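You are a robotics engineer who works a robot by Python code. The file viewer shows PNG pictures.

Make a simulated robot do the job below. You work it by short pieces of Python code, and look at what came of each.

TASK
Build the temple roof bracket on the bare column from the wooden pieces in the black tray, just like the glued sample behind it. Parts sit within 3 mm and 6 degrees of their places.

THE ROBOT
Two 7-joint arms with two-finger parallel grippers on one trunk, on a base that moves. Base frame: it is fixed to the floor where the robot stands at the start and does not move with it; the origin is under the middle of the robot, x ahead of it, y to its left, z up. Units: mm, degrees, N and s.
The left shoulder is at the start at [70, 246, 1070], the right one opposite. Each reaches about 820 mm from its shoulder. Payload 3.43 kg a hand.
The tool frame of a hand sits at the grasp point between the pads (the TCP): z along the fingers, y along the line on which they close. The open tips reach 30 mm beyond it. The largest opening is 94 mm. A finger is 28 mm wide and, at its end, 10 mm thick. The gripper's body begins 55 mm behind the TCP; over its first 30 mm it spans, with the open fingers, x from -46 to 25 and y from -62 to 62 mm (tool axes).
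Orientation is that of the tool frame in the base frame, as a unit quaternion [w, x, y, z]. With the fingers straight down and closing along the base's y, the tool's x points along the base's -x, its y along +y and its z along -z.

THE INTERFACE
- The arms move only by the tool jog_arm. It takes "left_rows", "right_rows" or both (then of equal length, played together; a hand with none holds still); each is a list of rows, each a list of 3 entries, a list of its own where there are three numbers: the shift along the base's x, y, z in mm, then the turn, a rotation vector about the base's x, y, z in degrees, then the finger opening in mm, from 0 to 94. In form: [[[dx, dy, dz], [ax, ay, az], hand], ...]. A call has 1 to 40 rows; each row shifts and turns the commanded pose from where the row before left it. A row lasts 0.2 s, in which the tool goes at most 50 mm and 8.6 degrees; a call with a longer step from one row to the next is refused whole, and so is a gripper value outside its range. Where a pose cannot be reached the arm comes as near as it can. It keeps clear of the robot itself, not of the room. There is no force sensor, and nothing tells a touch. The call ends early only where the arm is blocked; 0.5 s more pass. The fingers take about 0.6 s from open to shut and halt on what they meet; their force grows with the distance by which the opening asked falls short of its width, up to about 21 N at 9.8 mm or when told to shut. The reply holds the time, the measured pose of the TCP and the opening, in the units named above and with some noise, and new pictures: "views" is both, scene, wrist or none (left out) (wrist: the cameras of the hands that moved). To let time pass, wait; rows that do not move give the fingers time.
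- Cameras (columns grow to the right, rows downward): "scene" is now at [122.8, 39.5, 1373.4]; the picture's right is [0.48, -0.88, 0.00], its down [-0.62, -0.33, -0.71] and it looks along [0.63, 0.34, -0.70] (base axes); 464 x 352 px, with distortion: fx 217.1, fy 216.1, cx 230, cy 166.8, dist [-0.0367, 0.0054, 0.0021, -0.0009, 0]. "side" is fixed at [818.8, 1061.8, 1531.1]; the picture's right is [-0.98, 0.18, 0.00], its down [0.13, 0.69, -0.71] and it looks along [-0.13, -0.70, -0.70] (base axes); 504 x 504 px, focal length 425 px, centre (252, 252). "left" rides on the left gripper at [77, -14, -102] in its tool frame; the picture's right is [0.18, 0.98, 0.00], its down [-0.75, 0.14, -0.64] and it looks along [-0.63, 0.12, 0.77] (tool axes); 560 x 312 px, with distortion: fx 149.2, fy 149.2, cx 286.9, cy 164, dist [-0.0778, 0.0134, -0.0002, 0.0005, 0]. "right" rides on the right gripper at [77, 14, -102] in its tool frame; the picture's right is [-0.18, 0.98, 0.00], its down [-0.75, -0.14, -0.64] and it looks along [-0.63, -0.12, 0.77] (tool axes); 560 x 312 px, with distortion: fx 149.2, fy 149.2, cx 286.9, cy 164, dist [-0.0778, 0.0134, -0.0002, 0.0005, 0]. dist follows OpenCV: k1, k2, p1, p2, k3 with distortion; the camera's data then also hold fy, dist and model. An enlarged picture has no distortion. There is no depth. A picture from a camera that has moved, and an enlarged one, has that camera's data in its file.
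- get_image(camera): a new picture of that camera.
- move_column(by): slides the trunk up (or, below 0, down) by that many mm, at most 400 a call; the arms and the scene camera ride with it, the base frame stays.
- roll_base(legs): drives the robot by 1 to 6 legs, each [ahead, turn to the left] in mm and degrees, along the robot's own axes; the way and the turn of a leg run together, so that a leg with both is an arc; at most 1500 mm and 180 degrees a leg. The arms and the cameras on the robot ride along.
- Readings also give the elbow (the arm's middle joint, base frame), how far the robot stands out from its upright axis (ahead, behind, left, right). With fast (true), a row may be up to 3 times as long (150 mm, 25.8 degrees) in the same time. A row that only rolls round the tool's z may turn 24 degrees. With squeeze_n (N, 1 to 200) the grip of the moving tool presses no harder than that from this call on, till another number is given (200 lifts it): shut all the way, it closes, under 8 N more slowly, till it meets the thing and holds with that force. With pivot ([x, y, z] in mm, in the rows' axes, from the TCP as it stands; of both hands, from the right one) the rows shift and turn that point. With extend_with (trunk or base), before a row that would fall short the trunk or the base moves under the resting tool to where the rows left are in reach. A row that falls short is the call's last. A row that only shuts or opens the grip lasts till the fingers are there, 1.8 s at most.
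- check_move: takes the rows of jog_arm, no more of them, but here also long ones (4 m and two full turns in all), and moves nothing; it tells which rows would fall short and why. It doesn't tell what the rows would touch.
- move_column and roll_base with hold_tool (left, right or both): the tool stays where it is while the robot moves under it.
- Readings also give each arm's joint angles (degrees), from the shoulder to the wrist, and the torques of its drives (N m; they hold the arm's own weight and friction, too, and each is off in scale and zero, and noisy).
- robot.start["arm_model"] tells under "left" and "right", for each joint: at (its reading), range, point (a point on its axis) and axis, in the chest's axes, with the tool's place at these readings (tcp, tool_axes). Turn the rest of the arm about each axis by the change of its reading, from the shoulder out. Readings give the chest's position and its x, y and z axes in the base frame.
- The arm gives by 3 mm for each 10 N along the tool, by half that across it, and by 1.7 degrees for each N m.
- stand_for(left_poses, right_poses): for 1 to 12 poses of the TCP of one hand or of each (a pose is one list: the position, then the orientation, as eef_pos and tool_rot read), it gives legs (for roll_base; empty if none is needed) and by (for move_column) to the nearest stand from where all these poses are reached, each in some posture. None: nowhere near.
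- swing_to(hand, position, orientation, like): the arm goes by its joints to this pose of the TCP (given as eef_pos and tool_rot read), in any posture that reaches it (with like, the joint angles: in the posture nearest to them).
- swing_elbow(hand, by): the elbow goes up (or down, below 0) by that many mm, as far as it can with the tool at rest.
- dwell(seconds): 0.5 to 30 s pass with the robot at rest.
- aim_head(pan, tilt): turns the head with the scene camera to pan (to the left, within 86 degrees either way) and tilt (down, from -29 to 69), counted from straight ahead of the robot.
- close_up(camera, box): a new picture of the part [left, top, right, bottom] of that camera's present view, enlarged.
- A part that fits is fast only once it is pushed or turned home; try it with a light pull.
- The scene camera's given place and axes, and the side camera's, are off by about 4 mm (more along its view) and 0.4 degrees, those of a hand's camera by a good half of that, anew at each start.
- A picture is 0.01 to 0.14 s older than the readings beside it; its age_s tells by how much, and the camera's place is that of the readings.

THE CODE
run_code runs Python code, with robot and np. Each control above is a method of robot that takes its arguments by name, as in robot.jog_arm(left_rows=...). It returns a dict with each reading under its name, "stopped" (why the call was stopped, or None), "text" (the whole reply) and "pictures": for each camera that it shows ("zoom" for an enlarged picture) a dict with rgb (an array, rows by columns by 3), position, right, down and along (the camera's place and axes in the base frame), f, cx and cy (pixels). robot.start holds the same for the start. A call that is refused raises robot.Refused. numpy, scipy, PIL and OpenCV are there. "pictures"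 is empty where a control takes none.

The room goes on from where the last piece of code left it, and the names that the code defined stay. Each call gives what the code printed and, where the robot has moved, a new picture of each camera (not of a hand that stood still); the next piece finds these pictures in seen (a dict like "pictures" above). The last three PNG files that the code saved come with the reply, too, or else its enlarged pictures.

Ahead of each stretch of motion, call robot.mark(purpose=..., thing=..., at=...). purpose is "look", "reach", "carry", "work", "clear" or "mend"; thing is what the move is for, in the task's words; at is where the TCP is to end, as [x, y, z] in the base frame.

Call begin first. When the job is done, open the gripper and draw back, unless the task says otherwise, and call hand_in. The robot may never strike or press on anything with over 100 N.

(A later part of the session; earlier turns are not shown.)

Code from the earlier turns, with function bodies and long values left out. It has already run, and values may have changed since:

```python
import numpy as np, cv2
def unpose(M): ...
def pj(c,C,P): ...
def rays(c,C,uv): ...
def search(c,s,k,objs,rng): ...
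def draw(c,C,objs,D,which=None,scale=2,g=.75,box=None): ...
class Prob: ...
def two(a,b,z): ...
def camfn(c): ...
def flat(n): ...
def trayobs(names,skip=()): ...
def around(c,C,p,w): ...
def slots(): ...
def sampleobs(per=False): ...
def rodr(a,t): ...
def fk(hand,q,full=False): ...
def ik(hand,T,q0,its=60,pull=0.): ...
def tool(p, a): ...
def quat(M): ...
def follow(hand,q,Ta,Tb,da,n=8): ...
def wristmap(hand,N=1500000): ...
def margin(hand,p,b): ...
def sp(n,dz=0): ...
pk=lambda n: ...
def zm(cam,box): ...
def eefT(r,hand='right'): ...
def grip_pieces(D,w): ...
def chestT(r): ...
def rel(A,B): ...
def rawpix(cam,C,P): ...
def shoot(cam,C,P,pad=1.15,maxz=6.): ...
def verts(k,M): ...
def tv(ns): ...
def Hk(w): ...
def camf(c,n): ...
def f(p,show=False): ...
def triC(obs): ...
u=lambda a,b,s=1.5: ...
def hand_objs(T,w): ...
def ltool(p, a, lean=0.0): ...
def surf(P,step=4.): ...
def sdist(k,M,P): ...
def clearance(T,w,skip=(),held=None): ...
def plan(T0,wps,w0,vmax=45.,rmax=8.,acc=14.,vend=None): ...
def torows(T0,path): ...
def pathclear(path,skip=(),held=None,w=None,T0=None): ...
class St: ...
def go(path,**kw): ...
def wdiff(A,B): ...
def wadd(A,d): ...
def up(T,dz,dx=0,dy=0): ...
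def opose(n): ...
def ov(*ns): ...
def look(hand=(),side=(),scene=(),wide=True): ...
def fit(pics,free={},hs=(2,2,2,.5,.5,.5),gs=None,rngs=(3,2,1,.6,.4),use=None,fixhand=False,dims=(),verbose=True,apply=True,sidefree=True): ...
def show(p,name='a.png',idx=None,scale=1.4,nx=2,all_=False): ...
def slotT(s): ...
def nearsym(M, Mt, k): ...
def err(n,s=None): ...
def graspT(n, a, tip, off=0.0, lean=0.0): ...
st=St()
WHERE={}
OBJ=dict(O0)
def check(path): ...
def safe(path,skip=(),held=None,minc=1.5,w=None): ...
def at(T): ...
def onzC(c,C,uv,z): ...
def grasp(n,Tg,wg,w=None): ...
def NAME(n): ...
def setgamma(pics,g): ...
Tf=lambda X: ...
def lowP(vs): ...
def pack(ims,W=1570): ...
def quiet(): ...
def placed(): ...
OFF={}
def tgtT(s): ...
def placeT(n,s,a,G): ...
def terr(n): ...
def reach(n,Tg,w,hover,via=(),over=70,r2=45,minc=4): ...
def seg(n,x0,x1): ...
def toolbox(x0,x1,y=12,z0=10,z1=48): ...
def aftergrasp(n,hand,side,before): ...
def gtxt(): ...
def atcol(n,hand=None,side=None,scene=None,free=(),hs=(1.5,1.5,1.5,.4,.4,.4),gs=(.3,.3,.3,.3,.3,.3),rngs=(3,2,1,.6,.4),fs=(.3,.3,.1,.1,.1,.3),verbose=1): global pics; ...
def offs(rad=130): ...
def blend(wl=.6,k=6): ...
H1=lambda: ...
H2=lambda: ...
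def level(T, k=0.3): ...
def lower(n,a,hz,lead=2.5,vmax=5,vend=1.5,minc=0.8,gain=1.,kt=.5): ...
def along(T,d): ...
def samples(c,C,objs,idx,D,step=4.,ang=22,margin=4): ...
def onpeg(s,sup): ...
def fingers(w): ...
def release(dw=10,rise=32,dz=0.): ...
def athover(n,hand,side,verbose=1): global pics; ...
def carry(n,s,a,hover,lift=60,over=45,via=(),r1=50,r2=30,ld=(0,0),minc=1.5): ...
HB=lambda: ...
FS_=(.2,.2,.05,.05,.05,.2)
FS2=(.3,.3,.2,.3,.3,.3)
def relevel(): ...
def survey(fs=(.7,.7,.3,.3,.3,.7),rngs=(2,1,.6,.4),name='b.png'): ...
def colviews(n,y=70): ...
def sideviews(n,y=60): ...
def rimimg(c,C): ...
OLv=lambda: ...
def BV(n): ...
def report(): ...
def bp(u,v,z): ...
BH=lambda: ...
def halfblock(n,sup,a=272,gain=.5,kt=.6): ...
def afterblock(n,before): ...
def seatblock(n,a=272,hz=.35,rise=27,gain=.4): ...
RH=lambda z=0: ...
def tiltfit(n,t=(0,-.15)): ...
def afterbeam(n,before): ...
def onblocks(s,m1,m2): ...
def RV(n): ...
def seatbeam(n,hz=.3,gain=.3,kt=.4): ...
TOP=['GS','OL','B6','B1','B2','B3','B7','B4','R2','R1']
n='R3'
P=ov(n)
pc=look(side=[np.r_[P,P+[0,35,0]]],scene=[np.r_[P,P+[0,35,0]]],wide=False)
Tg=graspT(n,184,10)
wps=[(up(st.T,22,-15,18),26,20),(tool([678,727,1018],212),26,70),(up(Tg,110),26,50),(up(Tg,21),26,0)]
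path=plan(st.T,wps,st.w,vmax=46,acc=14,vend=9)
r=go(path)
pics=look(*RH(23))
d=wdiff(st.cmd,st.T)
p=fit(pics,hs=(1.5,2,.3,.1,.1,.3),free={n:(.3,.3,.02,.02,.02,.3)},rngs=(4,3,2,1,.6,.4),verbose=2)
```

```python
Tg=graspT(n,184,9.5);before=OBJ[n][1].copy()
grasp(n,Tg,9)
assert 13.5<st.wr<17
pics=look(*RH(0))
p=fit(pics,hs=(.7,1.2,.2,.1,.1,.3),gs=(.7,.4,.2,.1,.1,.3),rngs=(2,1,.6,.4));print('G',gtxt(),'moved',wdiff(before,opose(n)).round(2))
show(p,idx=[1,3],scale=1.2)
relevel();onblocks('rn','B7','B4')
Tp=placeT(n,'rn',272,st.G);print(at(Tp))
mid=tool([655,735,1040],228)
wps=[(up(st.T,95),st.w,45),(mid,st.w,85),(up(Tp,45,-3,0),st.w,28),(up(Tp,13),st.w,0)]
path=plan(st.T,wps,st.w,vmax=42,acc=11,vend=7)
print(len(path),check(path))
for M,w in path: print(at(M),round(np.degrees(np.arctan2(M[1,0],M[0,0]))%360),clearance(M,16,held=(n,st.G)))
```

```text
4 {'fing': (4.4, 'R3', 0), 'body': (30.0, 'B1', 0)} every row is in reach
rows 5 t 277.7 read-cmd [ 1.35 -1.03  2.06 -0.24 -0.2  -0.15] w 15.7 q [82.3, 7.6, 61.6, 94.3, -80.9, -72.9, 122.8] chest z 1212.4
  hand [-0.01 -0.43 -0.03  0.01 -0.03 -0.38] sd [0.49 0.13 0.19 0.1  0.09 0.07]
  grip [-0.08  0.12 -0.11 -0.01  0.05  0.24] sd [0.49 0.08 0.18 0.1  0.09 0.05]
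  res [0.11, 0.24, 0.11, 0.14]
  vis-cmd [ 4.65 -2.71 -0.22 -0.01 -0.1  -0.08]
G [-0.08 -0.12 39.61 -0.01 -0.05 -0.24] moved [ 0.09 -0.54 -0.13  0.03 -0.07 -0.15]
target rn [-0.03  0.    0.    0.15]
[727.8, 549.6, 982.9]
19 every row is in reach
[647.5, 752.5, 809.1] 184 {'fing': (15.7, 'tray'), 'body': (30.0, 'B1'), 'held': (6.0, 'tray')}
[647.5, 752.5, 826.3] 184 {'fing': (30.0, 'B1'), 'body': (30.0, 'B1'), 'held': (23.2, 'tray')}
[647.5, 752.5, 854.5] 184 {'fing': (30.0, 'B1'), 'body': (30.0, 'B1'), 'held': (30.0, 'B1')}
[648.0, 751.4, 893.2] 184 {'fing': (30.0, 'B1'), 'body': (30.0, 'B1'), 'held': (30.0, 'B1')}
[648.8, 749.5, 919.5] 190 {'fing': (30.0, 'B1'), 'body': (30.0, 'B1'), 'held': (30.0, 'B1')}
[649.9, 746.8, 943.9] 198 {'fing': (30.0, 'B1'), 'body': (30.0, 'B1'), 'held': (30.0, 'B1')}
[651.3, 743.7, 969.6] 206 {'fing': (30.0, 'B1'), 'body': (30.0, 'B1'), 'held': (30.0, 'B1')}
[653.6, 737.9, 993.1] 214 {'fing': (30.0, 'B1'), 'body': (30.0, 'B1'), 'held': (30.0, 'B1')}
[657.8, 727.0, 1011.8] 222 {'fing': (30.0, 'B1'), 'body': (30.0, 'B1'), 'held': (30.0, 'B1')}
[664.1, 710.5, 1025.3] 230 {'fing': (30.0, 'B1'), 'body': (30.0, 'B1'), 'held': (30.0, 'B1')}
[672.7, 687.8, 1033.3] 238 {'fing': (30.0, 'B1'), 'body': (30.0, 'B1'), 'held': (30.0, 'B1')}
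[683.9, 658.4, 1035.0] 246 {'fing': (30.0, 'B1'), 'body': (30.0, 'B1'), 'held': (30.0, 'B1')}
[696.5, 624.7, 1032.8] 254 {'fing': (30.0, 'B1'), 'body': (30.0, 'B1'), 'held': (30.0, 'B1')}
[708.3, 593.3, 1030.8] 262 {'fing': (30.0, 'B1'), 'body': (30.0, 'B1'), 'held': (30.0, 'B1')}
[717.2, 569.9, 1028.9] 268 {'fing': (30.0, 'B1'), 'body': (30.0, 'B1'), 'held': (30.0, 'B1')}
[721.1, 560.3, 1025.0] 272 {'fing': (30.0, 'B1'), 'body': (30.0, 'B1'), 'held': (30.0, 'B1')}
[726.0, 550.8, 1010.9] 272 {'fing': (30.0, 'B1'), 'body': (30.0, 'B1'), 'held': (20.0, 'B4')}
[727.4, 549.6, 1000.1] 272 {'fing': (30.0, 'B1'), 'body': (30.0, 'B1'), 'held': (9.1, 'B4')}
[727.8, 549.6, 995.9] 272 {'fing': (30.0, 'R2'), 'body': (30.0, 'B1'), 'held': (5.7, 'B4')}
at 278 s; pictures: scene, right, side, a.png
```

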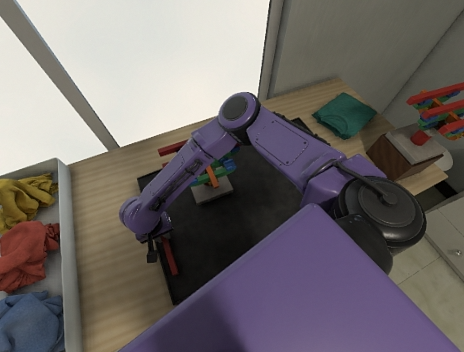

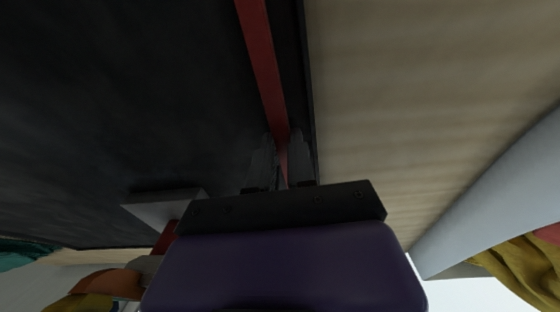

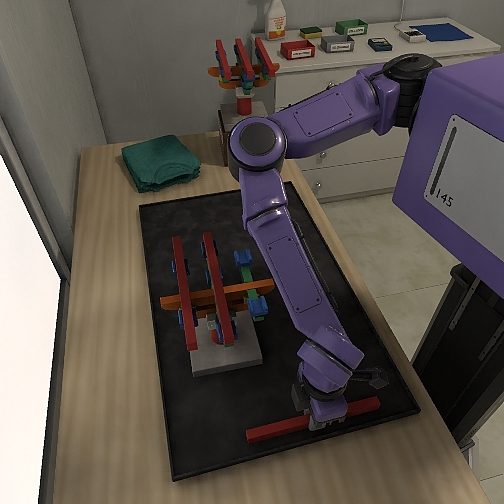

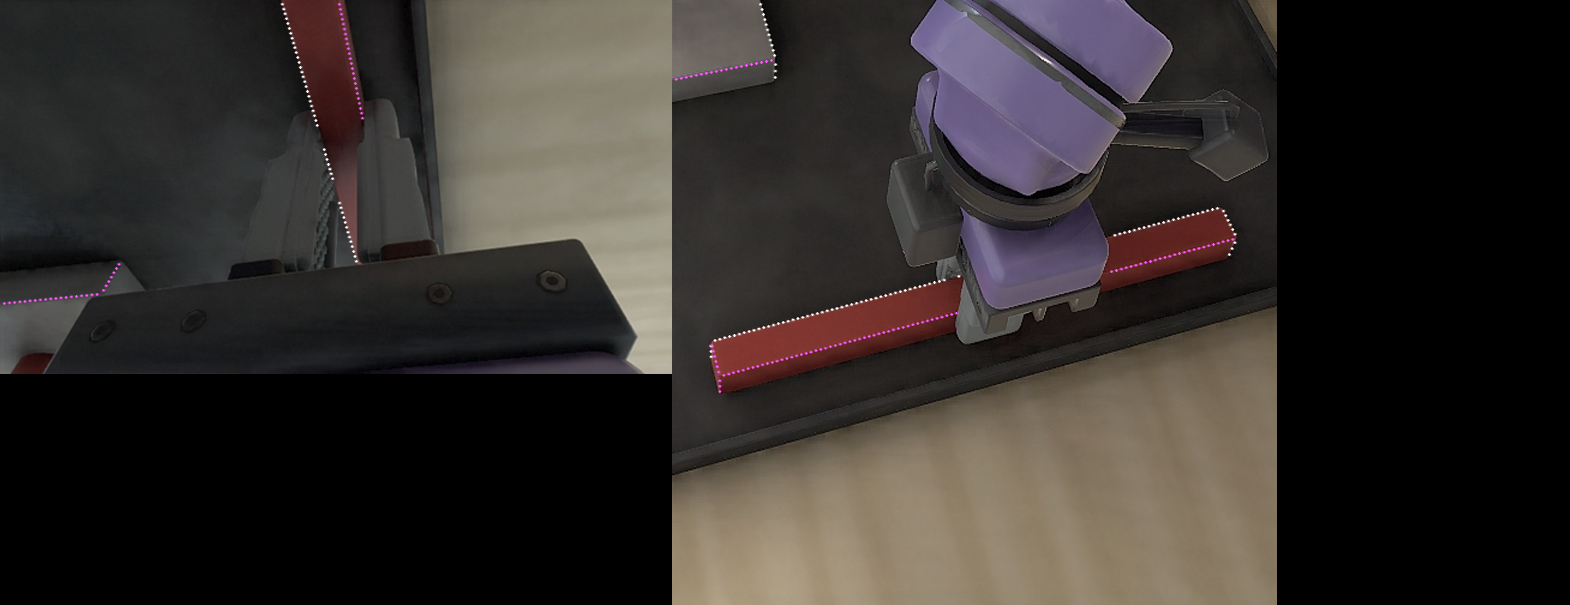

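```python
EXP=np.array([4.4,-2.5,0.2,0.05,-.12,0.0])
carry(n,'rn',272,13,lift=95,over=45,via=[(mid,85)],r1=45,r2=28,minc=2.5)
relevel()
p=atcol(n,*RV(n),free=TOP,hs=(2.5,2.5,2.5,.5,.5,.5),gs=(1.5,.4,1.5,.3,.6,.3),rngs=(4,3,2,1,.6,.4),fs=FS_)
show(p,idx=[0,2,3,4,5,6],scale=1.15)
```

```text
19 {'fing': (15.7, 'tray', 0), 'body': (30.0, 'B1', 0), 'held': (5.2, 'B7', 18)} every row is in reach
rows 19 t 282.0 read-cmd [ 1.18 -0.87  2.15 -0.04 -0.1   0.06] w 15.7 q [90.3, 58.9, 85.7, 125.8, -59.2, -105.0, 23.2] chest z 1209.9
  hand [-0.42 -0.05  0.83 -0.03 -0.   -0.05] sd [0.06 0.14 0.12 0.07 0.05 0.04]
  GS [-0.01 -0.1   0.01  0.01 -0.01 -0.1 ] sd [0.05 0.08 0.05 0.05 0.05 0.07]
  OL [-0.1   0.17 -0.04 -0.01  0.02  0.01] sd [0.06 0.06 0.04 0.05 0.04 0.05]
  R1 [ 0.05  0.04 -0.03  0.03 -0.02 -0.02] sd [0.09 0.17 0.05 0.05 0.05 0.08]
  R2 [ 0.07 -0.01  0.03  0.03 -0.03  0.03] sd [0.02 0.08 0.04 0.03 0.05 0.01]
  grip [ 0.38  0.07 -0.52 -0.46 -0.12 -0.28] sd [0.13 0.05 0.15 0.09 0.09 0.04]
  B1 [-0.01  0.01 -0.04 -0.    0.   -0.06] sd [0.04 0.09 0.05 0.05 0.05 0.13]
  B2 [ 0.04 -0.09  0.    0.   -0.01  0.01] sd [0.09 0.13 0.05 0.05 0.05 0.18]
  B3 [ 0.05 -0.02  0.    0.   -0.   -0.  ] sd [0.14 0.18 0.05 0.05 0.05 0.2 ]
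  B4 [ 0.14 -0.15 -0.01  0.   -0.    0.09] sd [0.05 0.11 0.05 0.05 0.05 0.16]
  B6 [-0.05 -0.21  0.02  0.   -0.   -0.02] sd [0.03 0.07 0.05 0.05 0.05 0.13]
  B7 [ 0.06 -0.11  0.01  0.    0.01 -0.01] sd [0.03 0.08 0.05 0.05 0.05 0.14]
  scene [-0.46 -1.57 -1.69 -0.12  0.07  0.02] sd [0.73 0.62 0.32 0.05 0.06 0.02]
  res [0.31, 0.35, 0.36, 0.29, 0.32, 0.38, 0.27]
  vis-cmd [ 3.98 -2.55  1.03  0.02 -0.12 -0.05]
G [ 0.3  -0.2  40.13 -0.48  0.07  0.04] 
TO TARGET [-0.29 -0.51 13.3  -0.25  0.37 -0.33]
   GL   g2    [-0.08  0.04  0.    0.    0.   -0.27]
   GS   g2n   [-0.04 -0.81  0.01  0.01 -0.01  0.2 ]
   GM1  g2f   [-0.05 -0.14  0.    0.    0.    0.13]
   OL   o2    [-0.15 -0.06 -0.04 -0.    0.02  0.24]
   B6   b2c+  [ 0.75  0.15  0.02  0.   -0.   -0.22]
   B1   b2c-  [ 0.19  0.19 -0.04 -0.    0.   -0.05]
   B2   b2f-  [ 0.86 -0.7   0.    0.   -0.01  0.24]
   B3   b2f+  [ 0.46 -0.21  0.    0.   -0.    0.23]
   B7   b2n+  [-0.13 -0.19  0.01  0.    0.01  0.25]
   B4   b2n-  [ 0.26 -1.49 -0.01  0.   -0.   -0.06]
   R2   rc    [ 0.85  0.52  0.03  0.03 -0.03 -0.21]
   R1   rf    [ 0.47 -0.23 -0.03  0.03 -0.02  0.18]
at 282 s; pictures: scene, right, side, a.png
```

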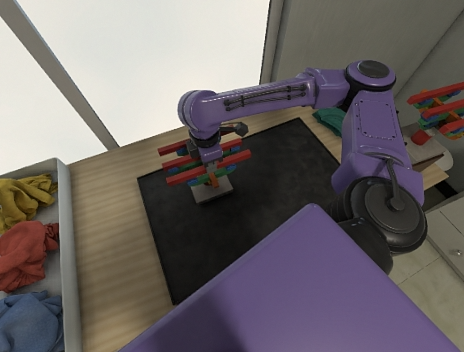

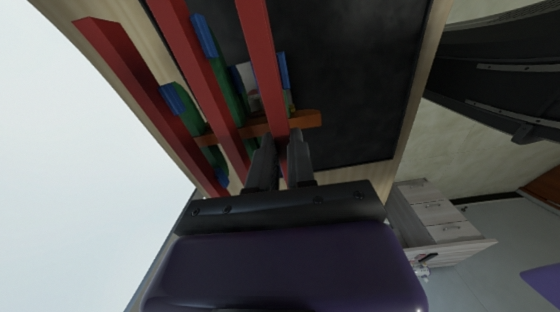

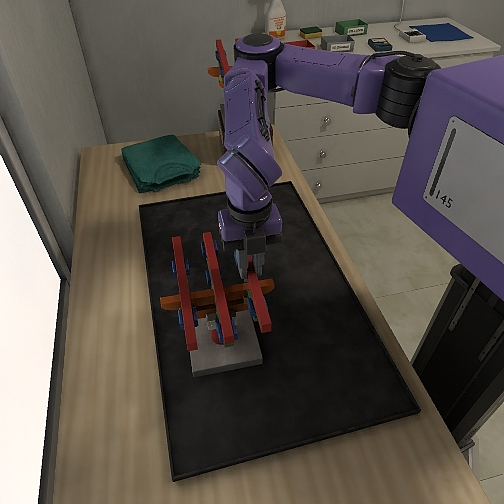

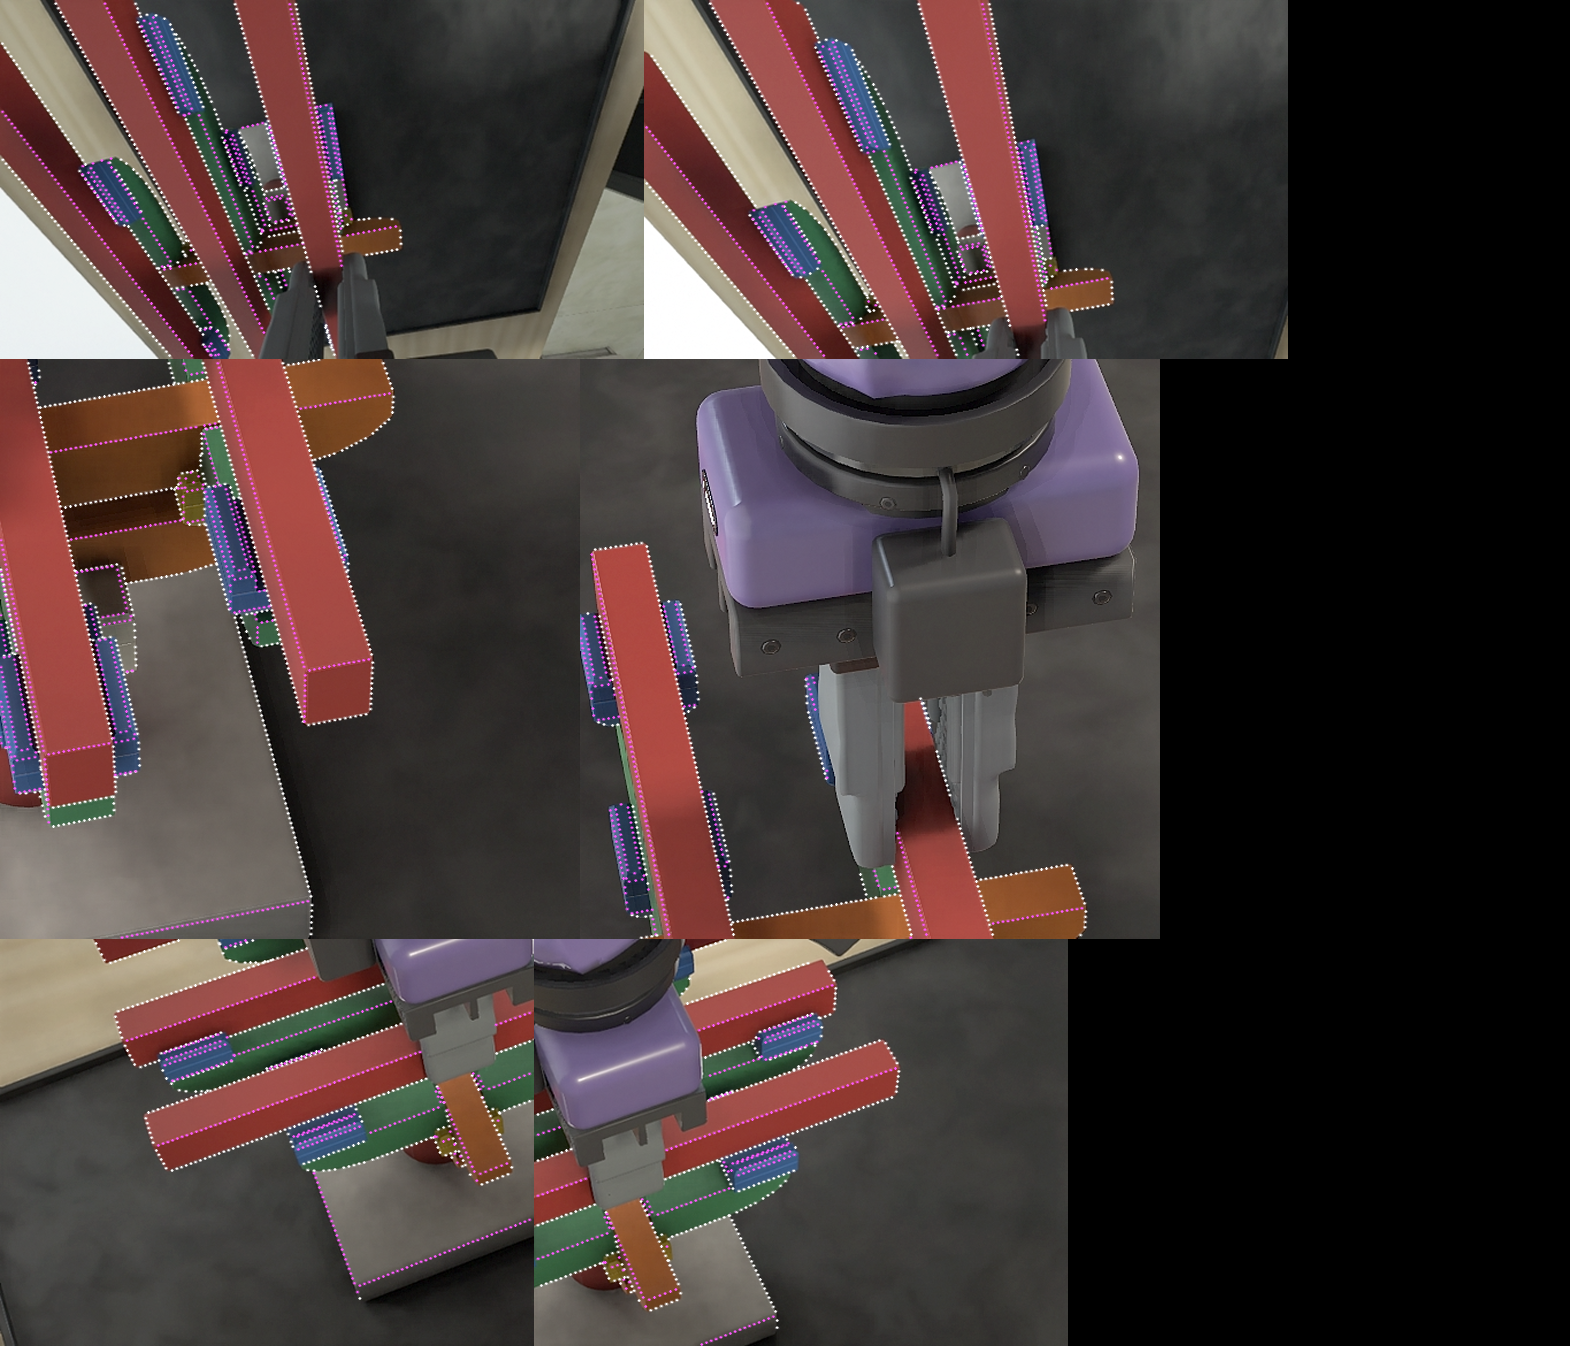

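```python
relevel();onblocks('rn','B7','B4');print(terr(n))
lower(n,272,4,lead=4,gain=.55,kt=.4)
p=atcol(n,*RV(n),free=TOP,hs=(1,1,1,.3,.3,.3),gs=(.15,)*6,rngs=(2,1,.6,.4),fs=FS2,verbose=0)
show(p,idx=[0,3,5,6],scale=1.15)
```

```text
target rn [0.06 0.   0.   0.19]
[-0.38 -0.51 13.3  -0.25  0.37 -0.36]
{'fing': (28.0, 'GS', 4), 'body': (30.0, 'B1', 0), 'held': (0.2, 'B4', 4)}
rows 5 t 283.3 read-cmd [ 2.38 -2.28  2.86  0.02  0.05  0.26] w 15.7 q [89.2, 58.9, 85.2, 125.4, -61.1, -103.8, 21.8] chest z 1209.9
G [ 0.3  -0.16 40.16 -0.64 -0.    0.03] 
TO TARGET [ 0.89 -1.14  3.61 -0.17  0.51  0.07]
   GL   g2    [-0.08  0.04  0.    0.    0.   -0.27]
   GS   g2n   [-0.03 -0.77  0.14  0.03 -0.18  0.12]
   GM1  g2f   [-0.05 -0.14  0.    0.    0.    0.13]
   OL   o2    [-0.21 -0.08 -0.19 -0.07  0.16  0.25]
   B6   b2c+  [ 0.77  0.15  0.1   0.01 -0.06 -0.24]
   B1   b2c-  [ 0.16  0.04 -0.4  -0.    0.05 -0.13]
   B2   b2f-  [ 0.97 -0.79  0.05  0.07 -0.39  0.25]
   B3   b2f+  [ 0.54 -0.22  0.02  0.02 -0.    0.22]
   B7   b2n+  [ 0.15 -0.22  0.14  0.04  0.5   0.36]
   B4   b2n-  [ 0.78 -1.69 -0.01  0.04  0.23  0.14]
   R2   rc    [ 0.85  0.47 -0.1   0.14 -0.11 -0.22]
   R1   rf    [ 0.91 -0.24 -0.37  0.44 -0.24  0.49]
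at 283 s; pictures: scene, right, side, a.png
```

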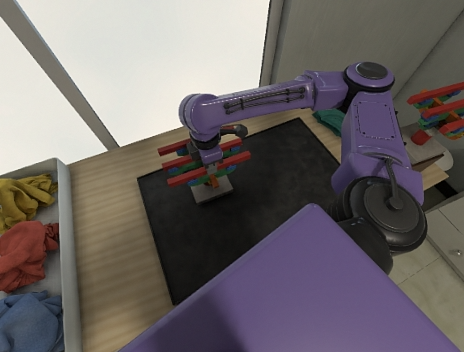

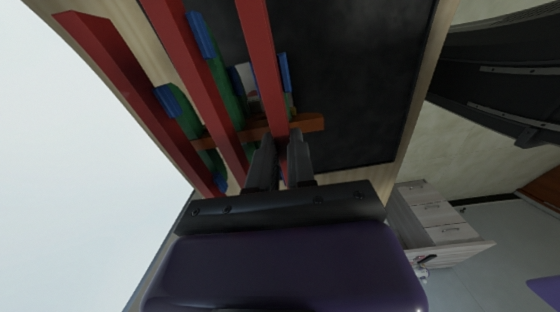

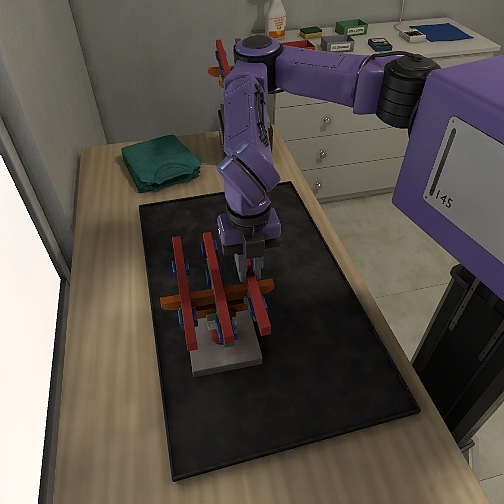

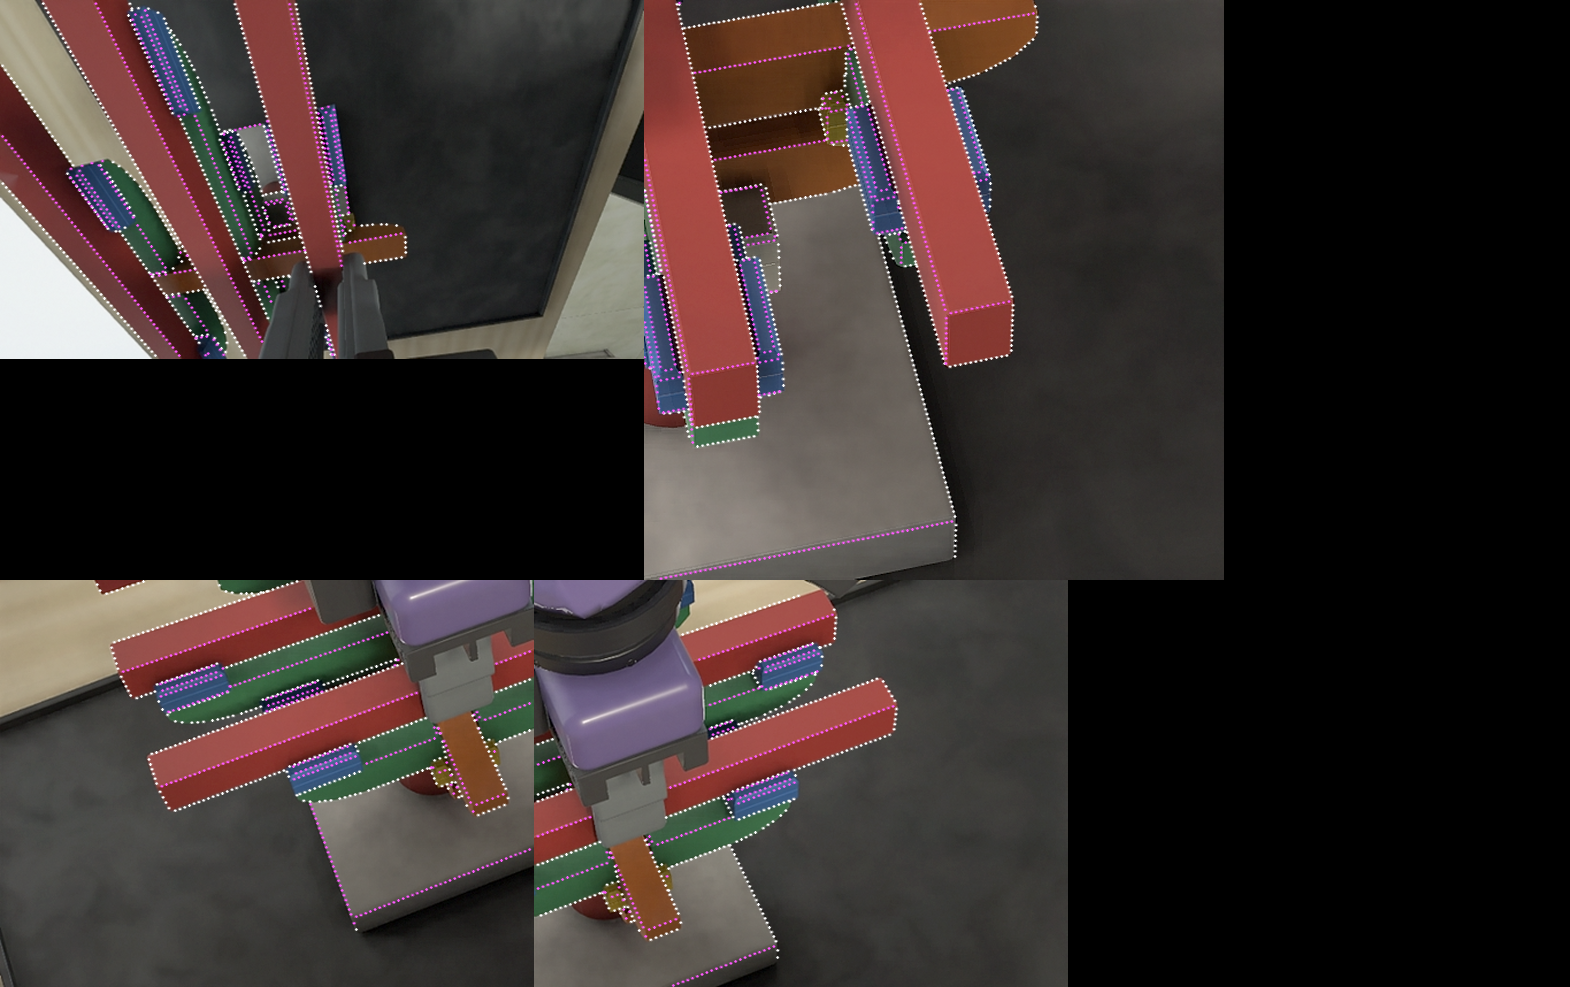

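```python
relevel();OFF['rn']=(0,0.1,0,.15)
lower(n,272,.45,gain=.62,kt=.4)
p=atcol(n,*RV(n),free=TOP,hs=(1,1,1,.3,.3,.3),gs=(.1,)*6,rngs=(2,1,.6,.4),fs=FS2,verbose=0)
show(p,idx=[0,3,5,6],scale=1.15)
```

```text
{'fing': (24.5, 'GS', 2), 'body': (30.0, 'B1', 0), 'held': (0.1, 'B7', 0)}
rows 3 t 284.2 read-cmd [ 2.53 -1.28  2.61 -0.06  0.25  0.33] w 15.7 q [89.0, 58.8, 84.9, 125.6, -61.7, -103.4, 22.0] chest z 1209.9
G [ 0.35 -0.22 40.16 -0.65 -0.05  0.06] 
TO TARGET [-0.35 -0.58  0.71 -0.16  0.46  0.1 ]
   GL   g2    [-0.08  0.04  0.    0.    0.   -0.27]
   GS   g2n   [-0.09 -0.69  0.08  0.1   0.05  0.27]
   GM1  g2f   [-0.05 -0.14  0.    0.    0.    0.13]
   OL   o2    [-0.27 -0.13 -0.24 -0.07  0.13  0.26]
   B6   b2c+  [ 0.77  0.17  0.14  0.06 -0.06 -0.2 ]
   B1   b2c-  [ 0.2  -0.02 -0.33 -0.04  0.01 -0.11]
   B2   b2f-  [ 1.05 -0.81  0.04  0.03 -0.35  0.26]
   B3   b2f+  [ 0.57 -0.23  0.    0.02 -0.04  0.21]
   B7   b2n+  [ 0.02 -0.2  -0.02  0.02 -0.1   0.36]
   B4   b2n-  [ 0.5  -1.75 -0.02  0.04 -0.29  0.28]
   R2   rc    [ 0.84  0.53 -0.02  0.18 -0.06 -0.23]
   R1   rf    [ 1.05 -0.25 -0.47  0.51 -0.17  0.54]
at 284 s; pictures: scene, side, a.png
```

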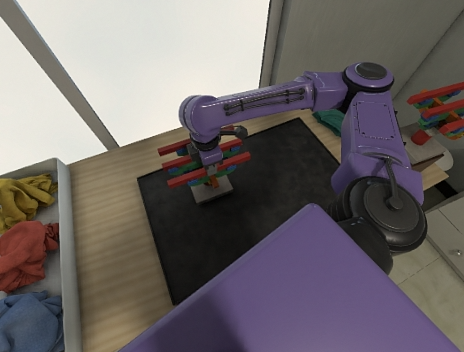

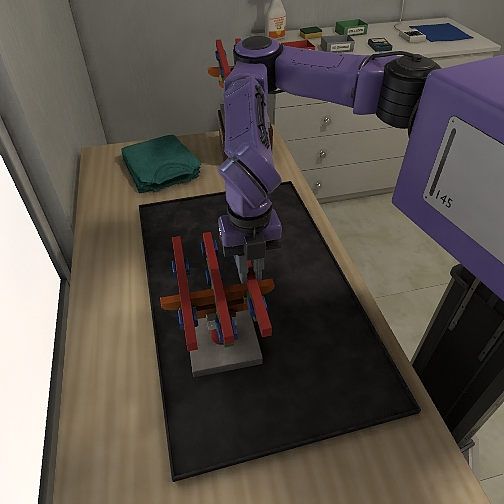

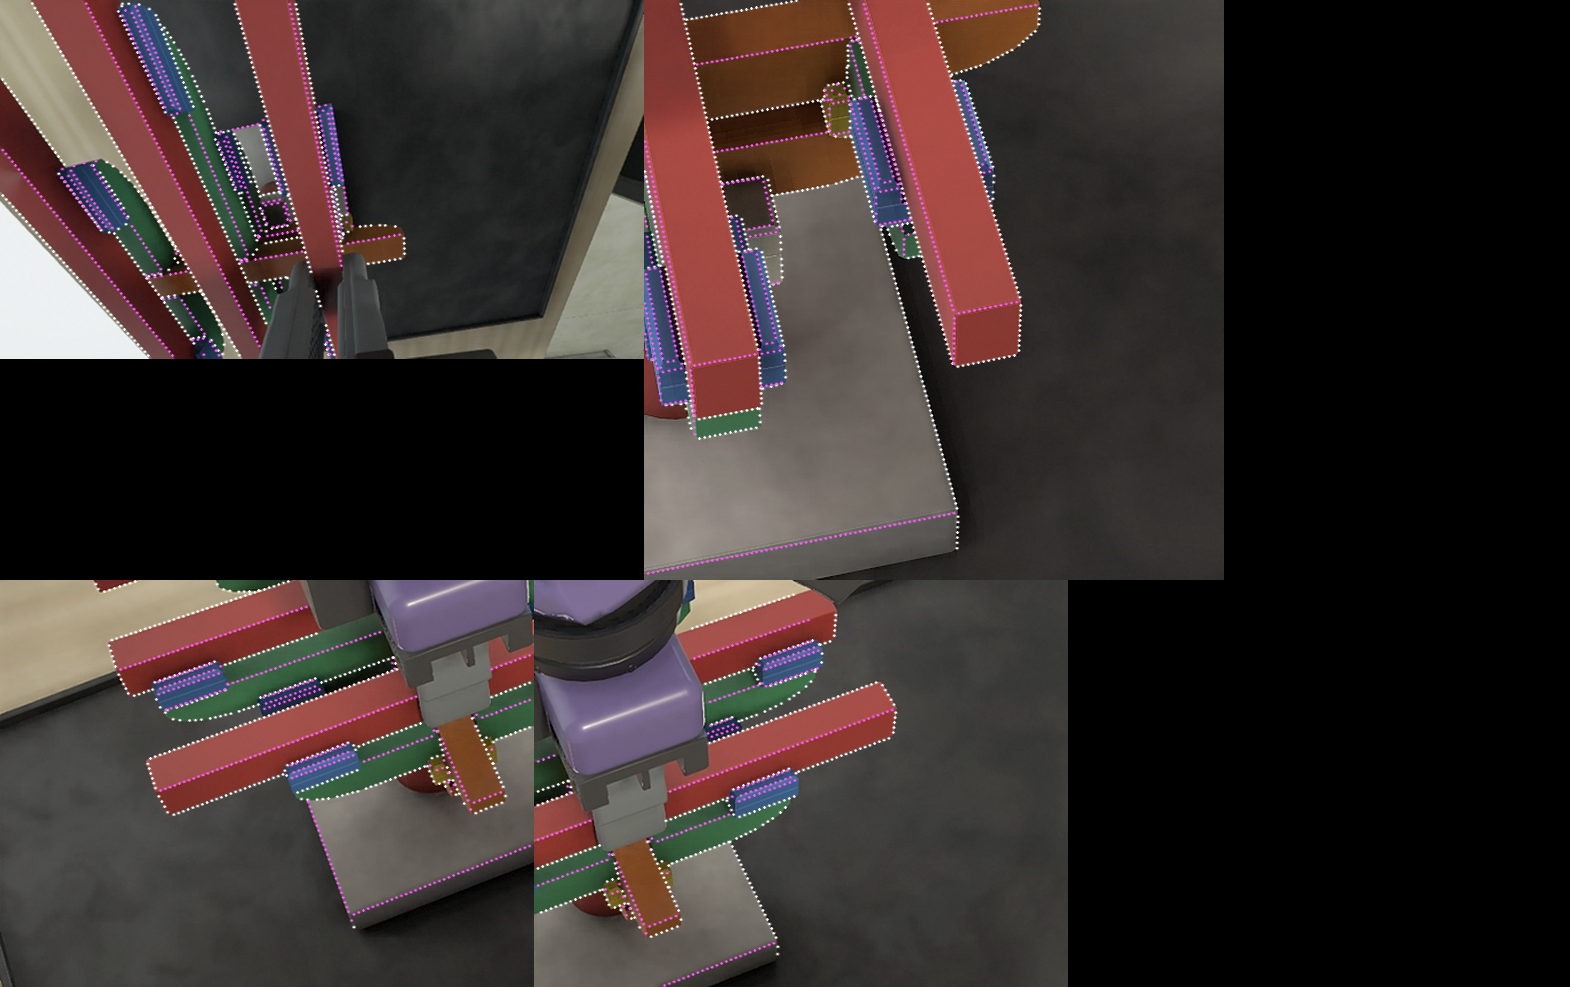

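```python
relevel()
dz=.4
OBJ[n]=(OBJ[n][0],up(opose(n),-.7));T=up(st.T,-dz);w=26
Te=tool([765,290,1045],272)
path=[(T,st.w),(T,st.w),(T,w)]+plan(T,[(up(T,62),w,30),(Te,40,0)],w,vmax=40,acc=7,vend=10)
held0=st.held;st.held=None
c=pathclear(path[2:]);t=check(path);print(c,t,[clearance(M,ww)['fing'][0] for M,ww in path[2:]])
assert c['fing'][0]>3 and c['body'][0]>10 and t.startswith('every row')
robot.mark(purpose='clear',thing=NAME(n),at=at(Te))
go(path);st.G=None
relevel()
ALL=placed();P=ov(*ALL);c0=P.mean(0)
pics=look(hand=[P],side=[P[P[:,1]<c0[1]+20],P[P[:,1]>c0[1]-20],np.r_[P,ov('P')]],scene=[P[P[:,1]<c0[1]+20],P[P[:,1]>c0[1]-20],np.r_[P,ov('P')]])
p=fit(pics,hs=(2,2,2,.4,.4,.4),free={m:(.7,.7,.5,.4,.4,.7) for m in ALL},rngs=(3,2,1,.6,.4),verbose=0)
for m in ALL:
    e=err(m);print('%-4s %-5s'%(m,WHERE[m]),e.round(2),'| %.1f mm %.1f deg'%(np.linalg.norm(e[:3]),np.linalg.norm(e[3:])),'sd',p.sd[m][:3].round(2))
print(len(ALL))
show(p,idx=[1,2,3,4,5,6],scale=1.15)
```

```text
{'fing': (4.5, 'R3', 0), 'body': (30.0, 'B1', 0)} every row is in reach [4.5, 4.5, 4.6, 19.1, 30.0, 30.0, 30.0, 30.0, 30.0, 30.0, 30.0, 30.0, 30.0, 30.0]
rows 16 t 288.3 read-cmd [ 1.41 -1.87  2.32  0.4  -0.1   0.37] w 39.9 q [98.9, 100.0, 85.5, 120.7, -50.6, -115.2, -18.1] chest z 1215.7
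W    W     [-0.43  0.51 -0.23  0.18 -0.05 -0.4 ] | 0.7 mm 0.4 deg sd [0.24 0.28 0.32]
GM2  g1    [-0.48  0.58 -0.01  0.    0.11 -0.31] | 0.8 mm 0.3 deg sd [0.2  0.56 0.46]
OS   o1    [-0.32  0.11  0.11 -0.32 -0.04 -0.07] | 0.4 mm 0.3 deg sd [0.3  0.28 0.36]
B5   b1-   [-0.28  0.77 -0.53  0.06 -0.03 -0.01] | 1.0 mm 0.1 deg sd [0.15 0.29 0.21]
B8   b1+   [ 0.1   0.85 -0.43 -0.07  0.07 -0.79] | 1.0 mm 0.8 deg sd [0.15 0.23 0.22]
Y2   y+    [ 0.13  0.61 -0.05  0.01 -0.02  0.33] | 0.6 mm 0.3 deg sd [0.29 0.35 0.38]
Y1   y-    [-0.26 -0.25 -0.36 -0.02 -0.03  0.05] | 0.5 mm 0.1 deg sd [0.16 0.23 0.27]
GL   g2    [-0.03  0.08  0.17 -0.02 -0.47 -0.19] | 0.2 mm 0.5 deg sd [0.07 0.17 0.15]
GS   g2n   [-0.1  -0.65  0.01  0.03 -0.19  0.26] | 0.7 mm 0.3 deg sd [0.09 0.2  0.18]
GM1  g2f   [-0.07 -0.08 -0.3   0.09  0.11  0.19] | 0.3 mm 0.2 deg sd [0.16 0.2  0.24]
OL   o2    [-0.19 -0.29 -0.44 -0.31  0.05  0.2 ] | 0.6 mm 0.4 deg sd [0.07 0.12 0.14]
B6   b2c+  [ 0.75  0.37  0.31  0.07  0.03 -0.16] | 0.9 mm 0.2 deg sd [0.11 0.17 0.16]
B1   b2c-  [ 0.26  0.35 -0.04 -0.08  0.02 -0.16] | 0.4 mm 0.2 deg sd [0.13 0.25 0.17]
B2   b2f-  [ 0.87 -0.43 -0.08 -0.08 -0.26  0.22] | 1.0 mm 0.3 deg sd [0.12 0.21 0.16]
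B3   b2f+  [ 0.45 -0.13  0.27  0.12 -0.3   0.24] | 0.5 mm 0.4 deg sd [0.11 0.17 0.17]
B7   b2n+  [-0.24 -0.13 -0.07  0.    0.23  0.42] | 0.3 mm 0.5 deg sd [0.09 0.18 0.16]
B4   b2n-  [ 0.46 -1.58 -0.28 -0.04  0.18  0.47] | 1.7 mm 0.5 deg sd [0.11 0.27 0.17]
R2   rc    [ 0.82  0.77  0.33  0.1  -0.17 -0.19] | 1.2 mm 0.3 deg sd [0.04 0.12 0.12]
R1   rf    [ 0.66 -0.1  -0.14  0.13 -0.85  0.22] | 0.7 mm 0.9 deg sd [0.08 0.13 0.14]
R3   rn    [-0.2   0.13  0.02  0.1   0.09  0.31] | 0.2 mm 0.3 deg sd [0.04 0.13 0.12]
20
at 288 s; pictures: scene, right, side, a.png
```

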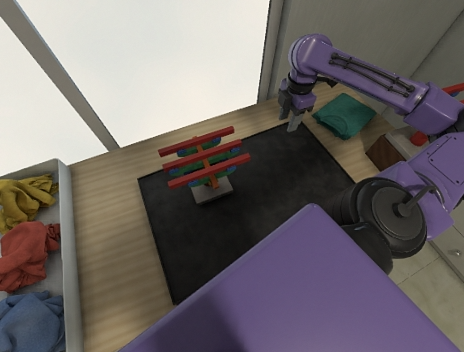

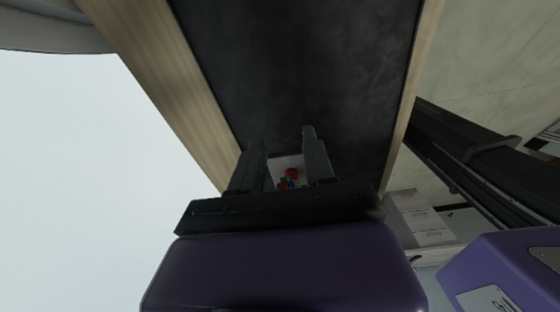

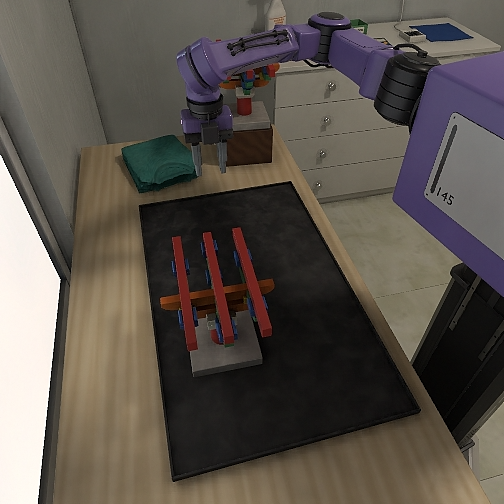

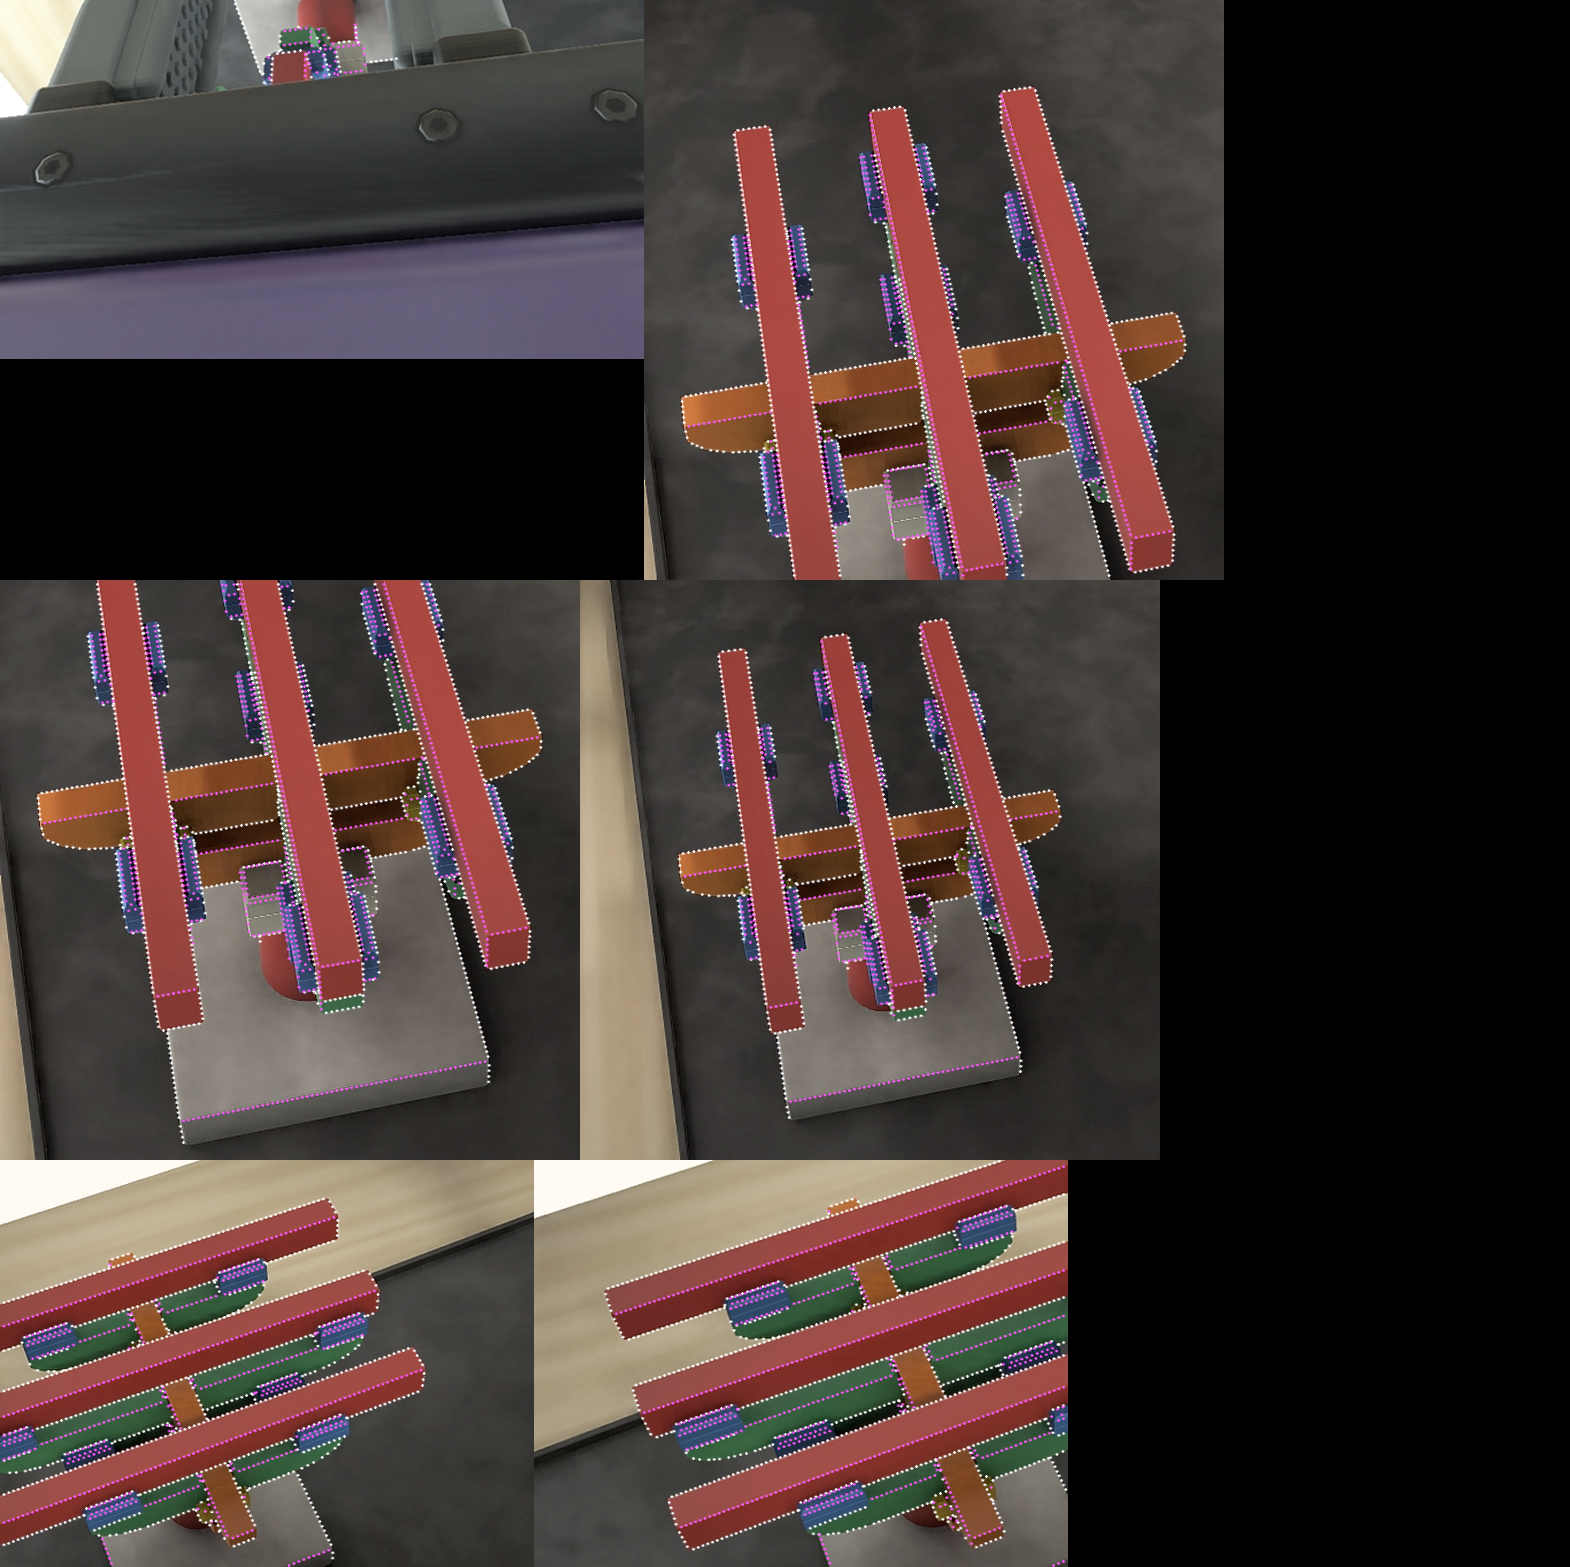

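```python
E0={m:err(m).copy() for m in ALL}
r=robot.dwell(seconds=3)
pics=look(side=[P[P[:,1]<c0[1]+20],P[P[:,1]>c0[1]-20],np.r_[P,ov('P')]],scene=[P[P[:,1]<c0[1]+20],P[P[:,1]>c0[1]-20],np.r_[P,ov('P')]],wide=False)
p=fit(pics,fixhand=True,free={m:(.7,.7,.5,.4,.4,.7) for m in ALL},rngs=(3,2,1,.6,.4),verbose=0)
print('largest change',max(np.linalg.norm((err(m)-E0[m])[:3]) for m in ALL).round(2))
print('worst',max((round(float(np.linalg.norm(err(m)[:3])),2),m) for m in ALL),max((round(float(np.linalg.norm(err(m)[3:])),2),m) for m in ALL))
print('openings',r['right_width'],r['left_width'])
from PIL import Image
s0=robot.start['pictures']['side']['rgb'];s1=robot.get_image(camera='side')['pictures']['side']['rgb']
a=Image.fromarray(np.asarray(s0)).resize((756,756),Image.LANCZOS);b=Image.fromarray(np.asarray(s1)).resize((756,756),Image.LANCZOS)
z=Image.fromarray(np.asarray(s0)).crop((195,25,295,125)).resize((600,600),Image.LANCZOS)
z2=Image.fromarray(np.asarray(pics[2]['rgb'])).resize((600,600),Image.LANCZOS)
im=Image.new('RGB',(1512,1356));im.paste(a,(0,0));im.paste(b,(756,0));im.paste(z,(0,756));im.paste(z2,(756,756));im.save('final.png')
```

```text
largest change 0.3
worst (1.68, 'B4') (1.19, 'R1')
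openings 39.9 94.3
at 291 s; pictures: scene, side, final.png
```

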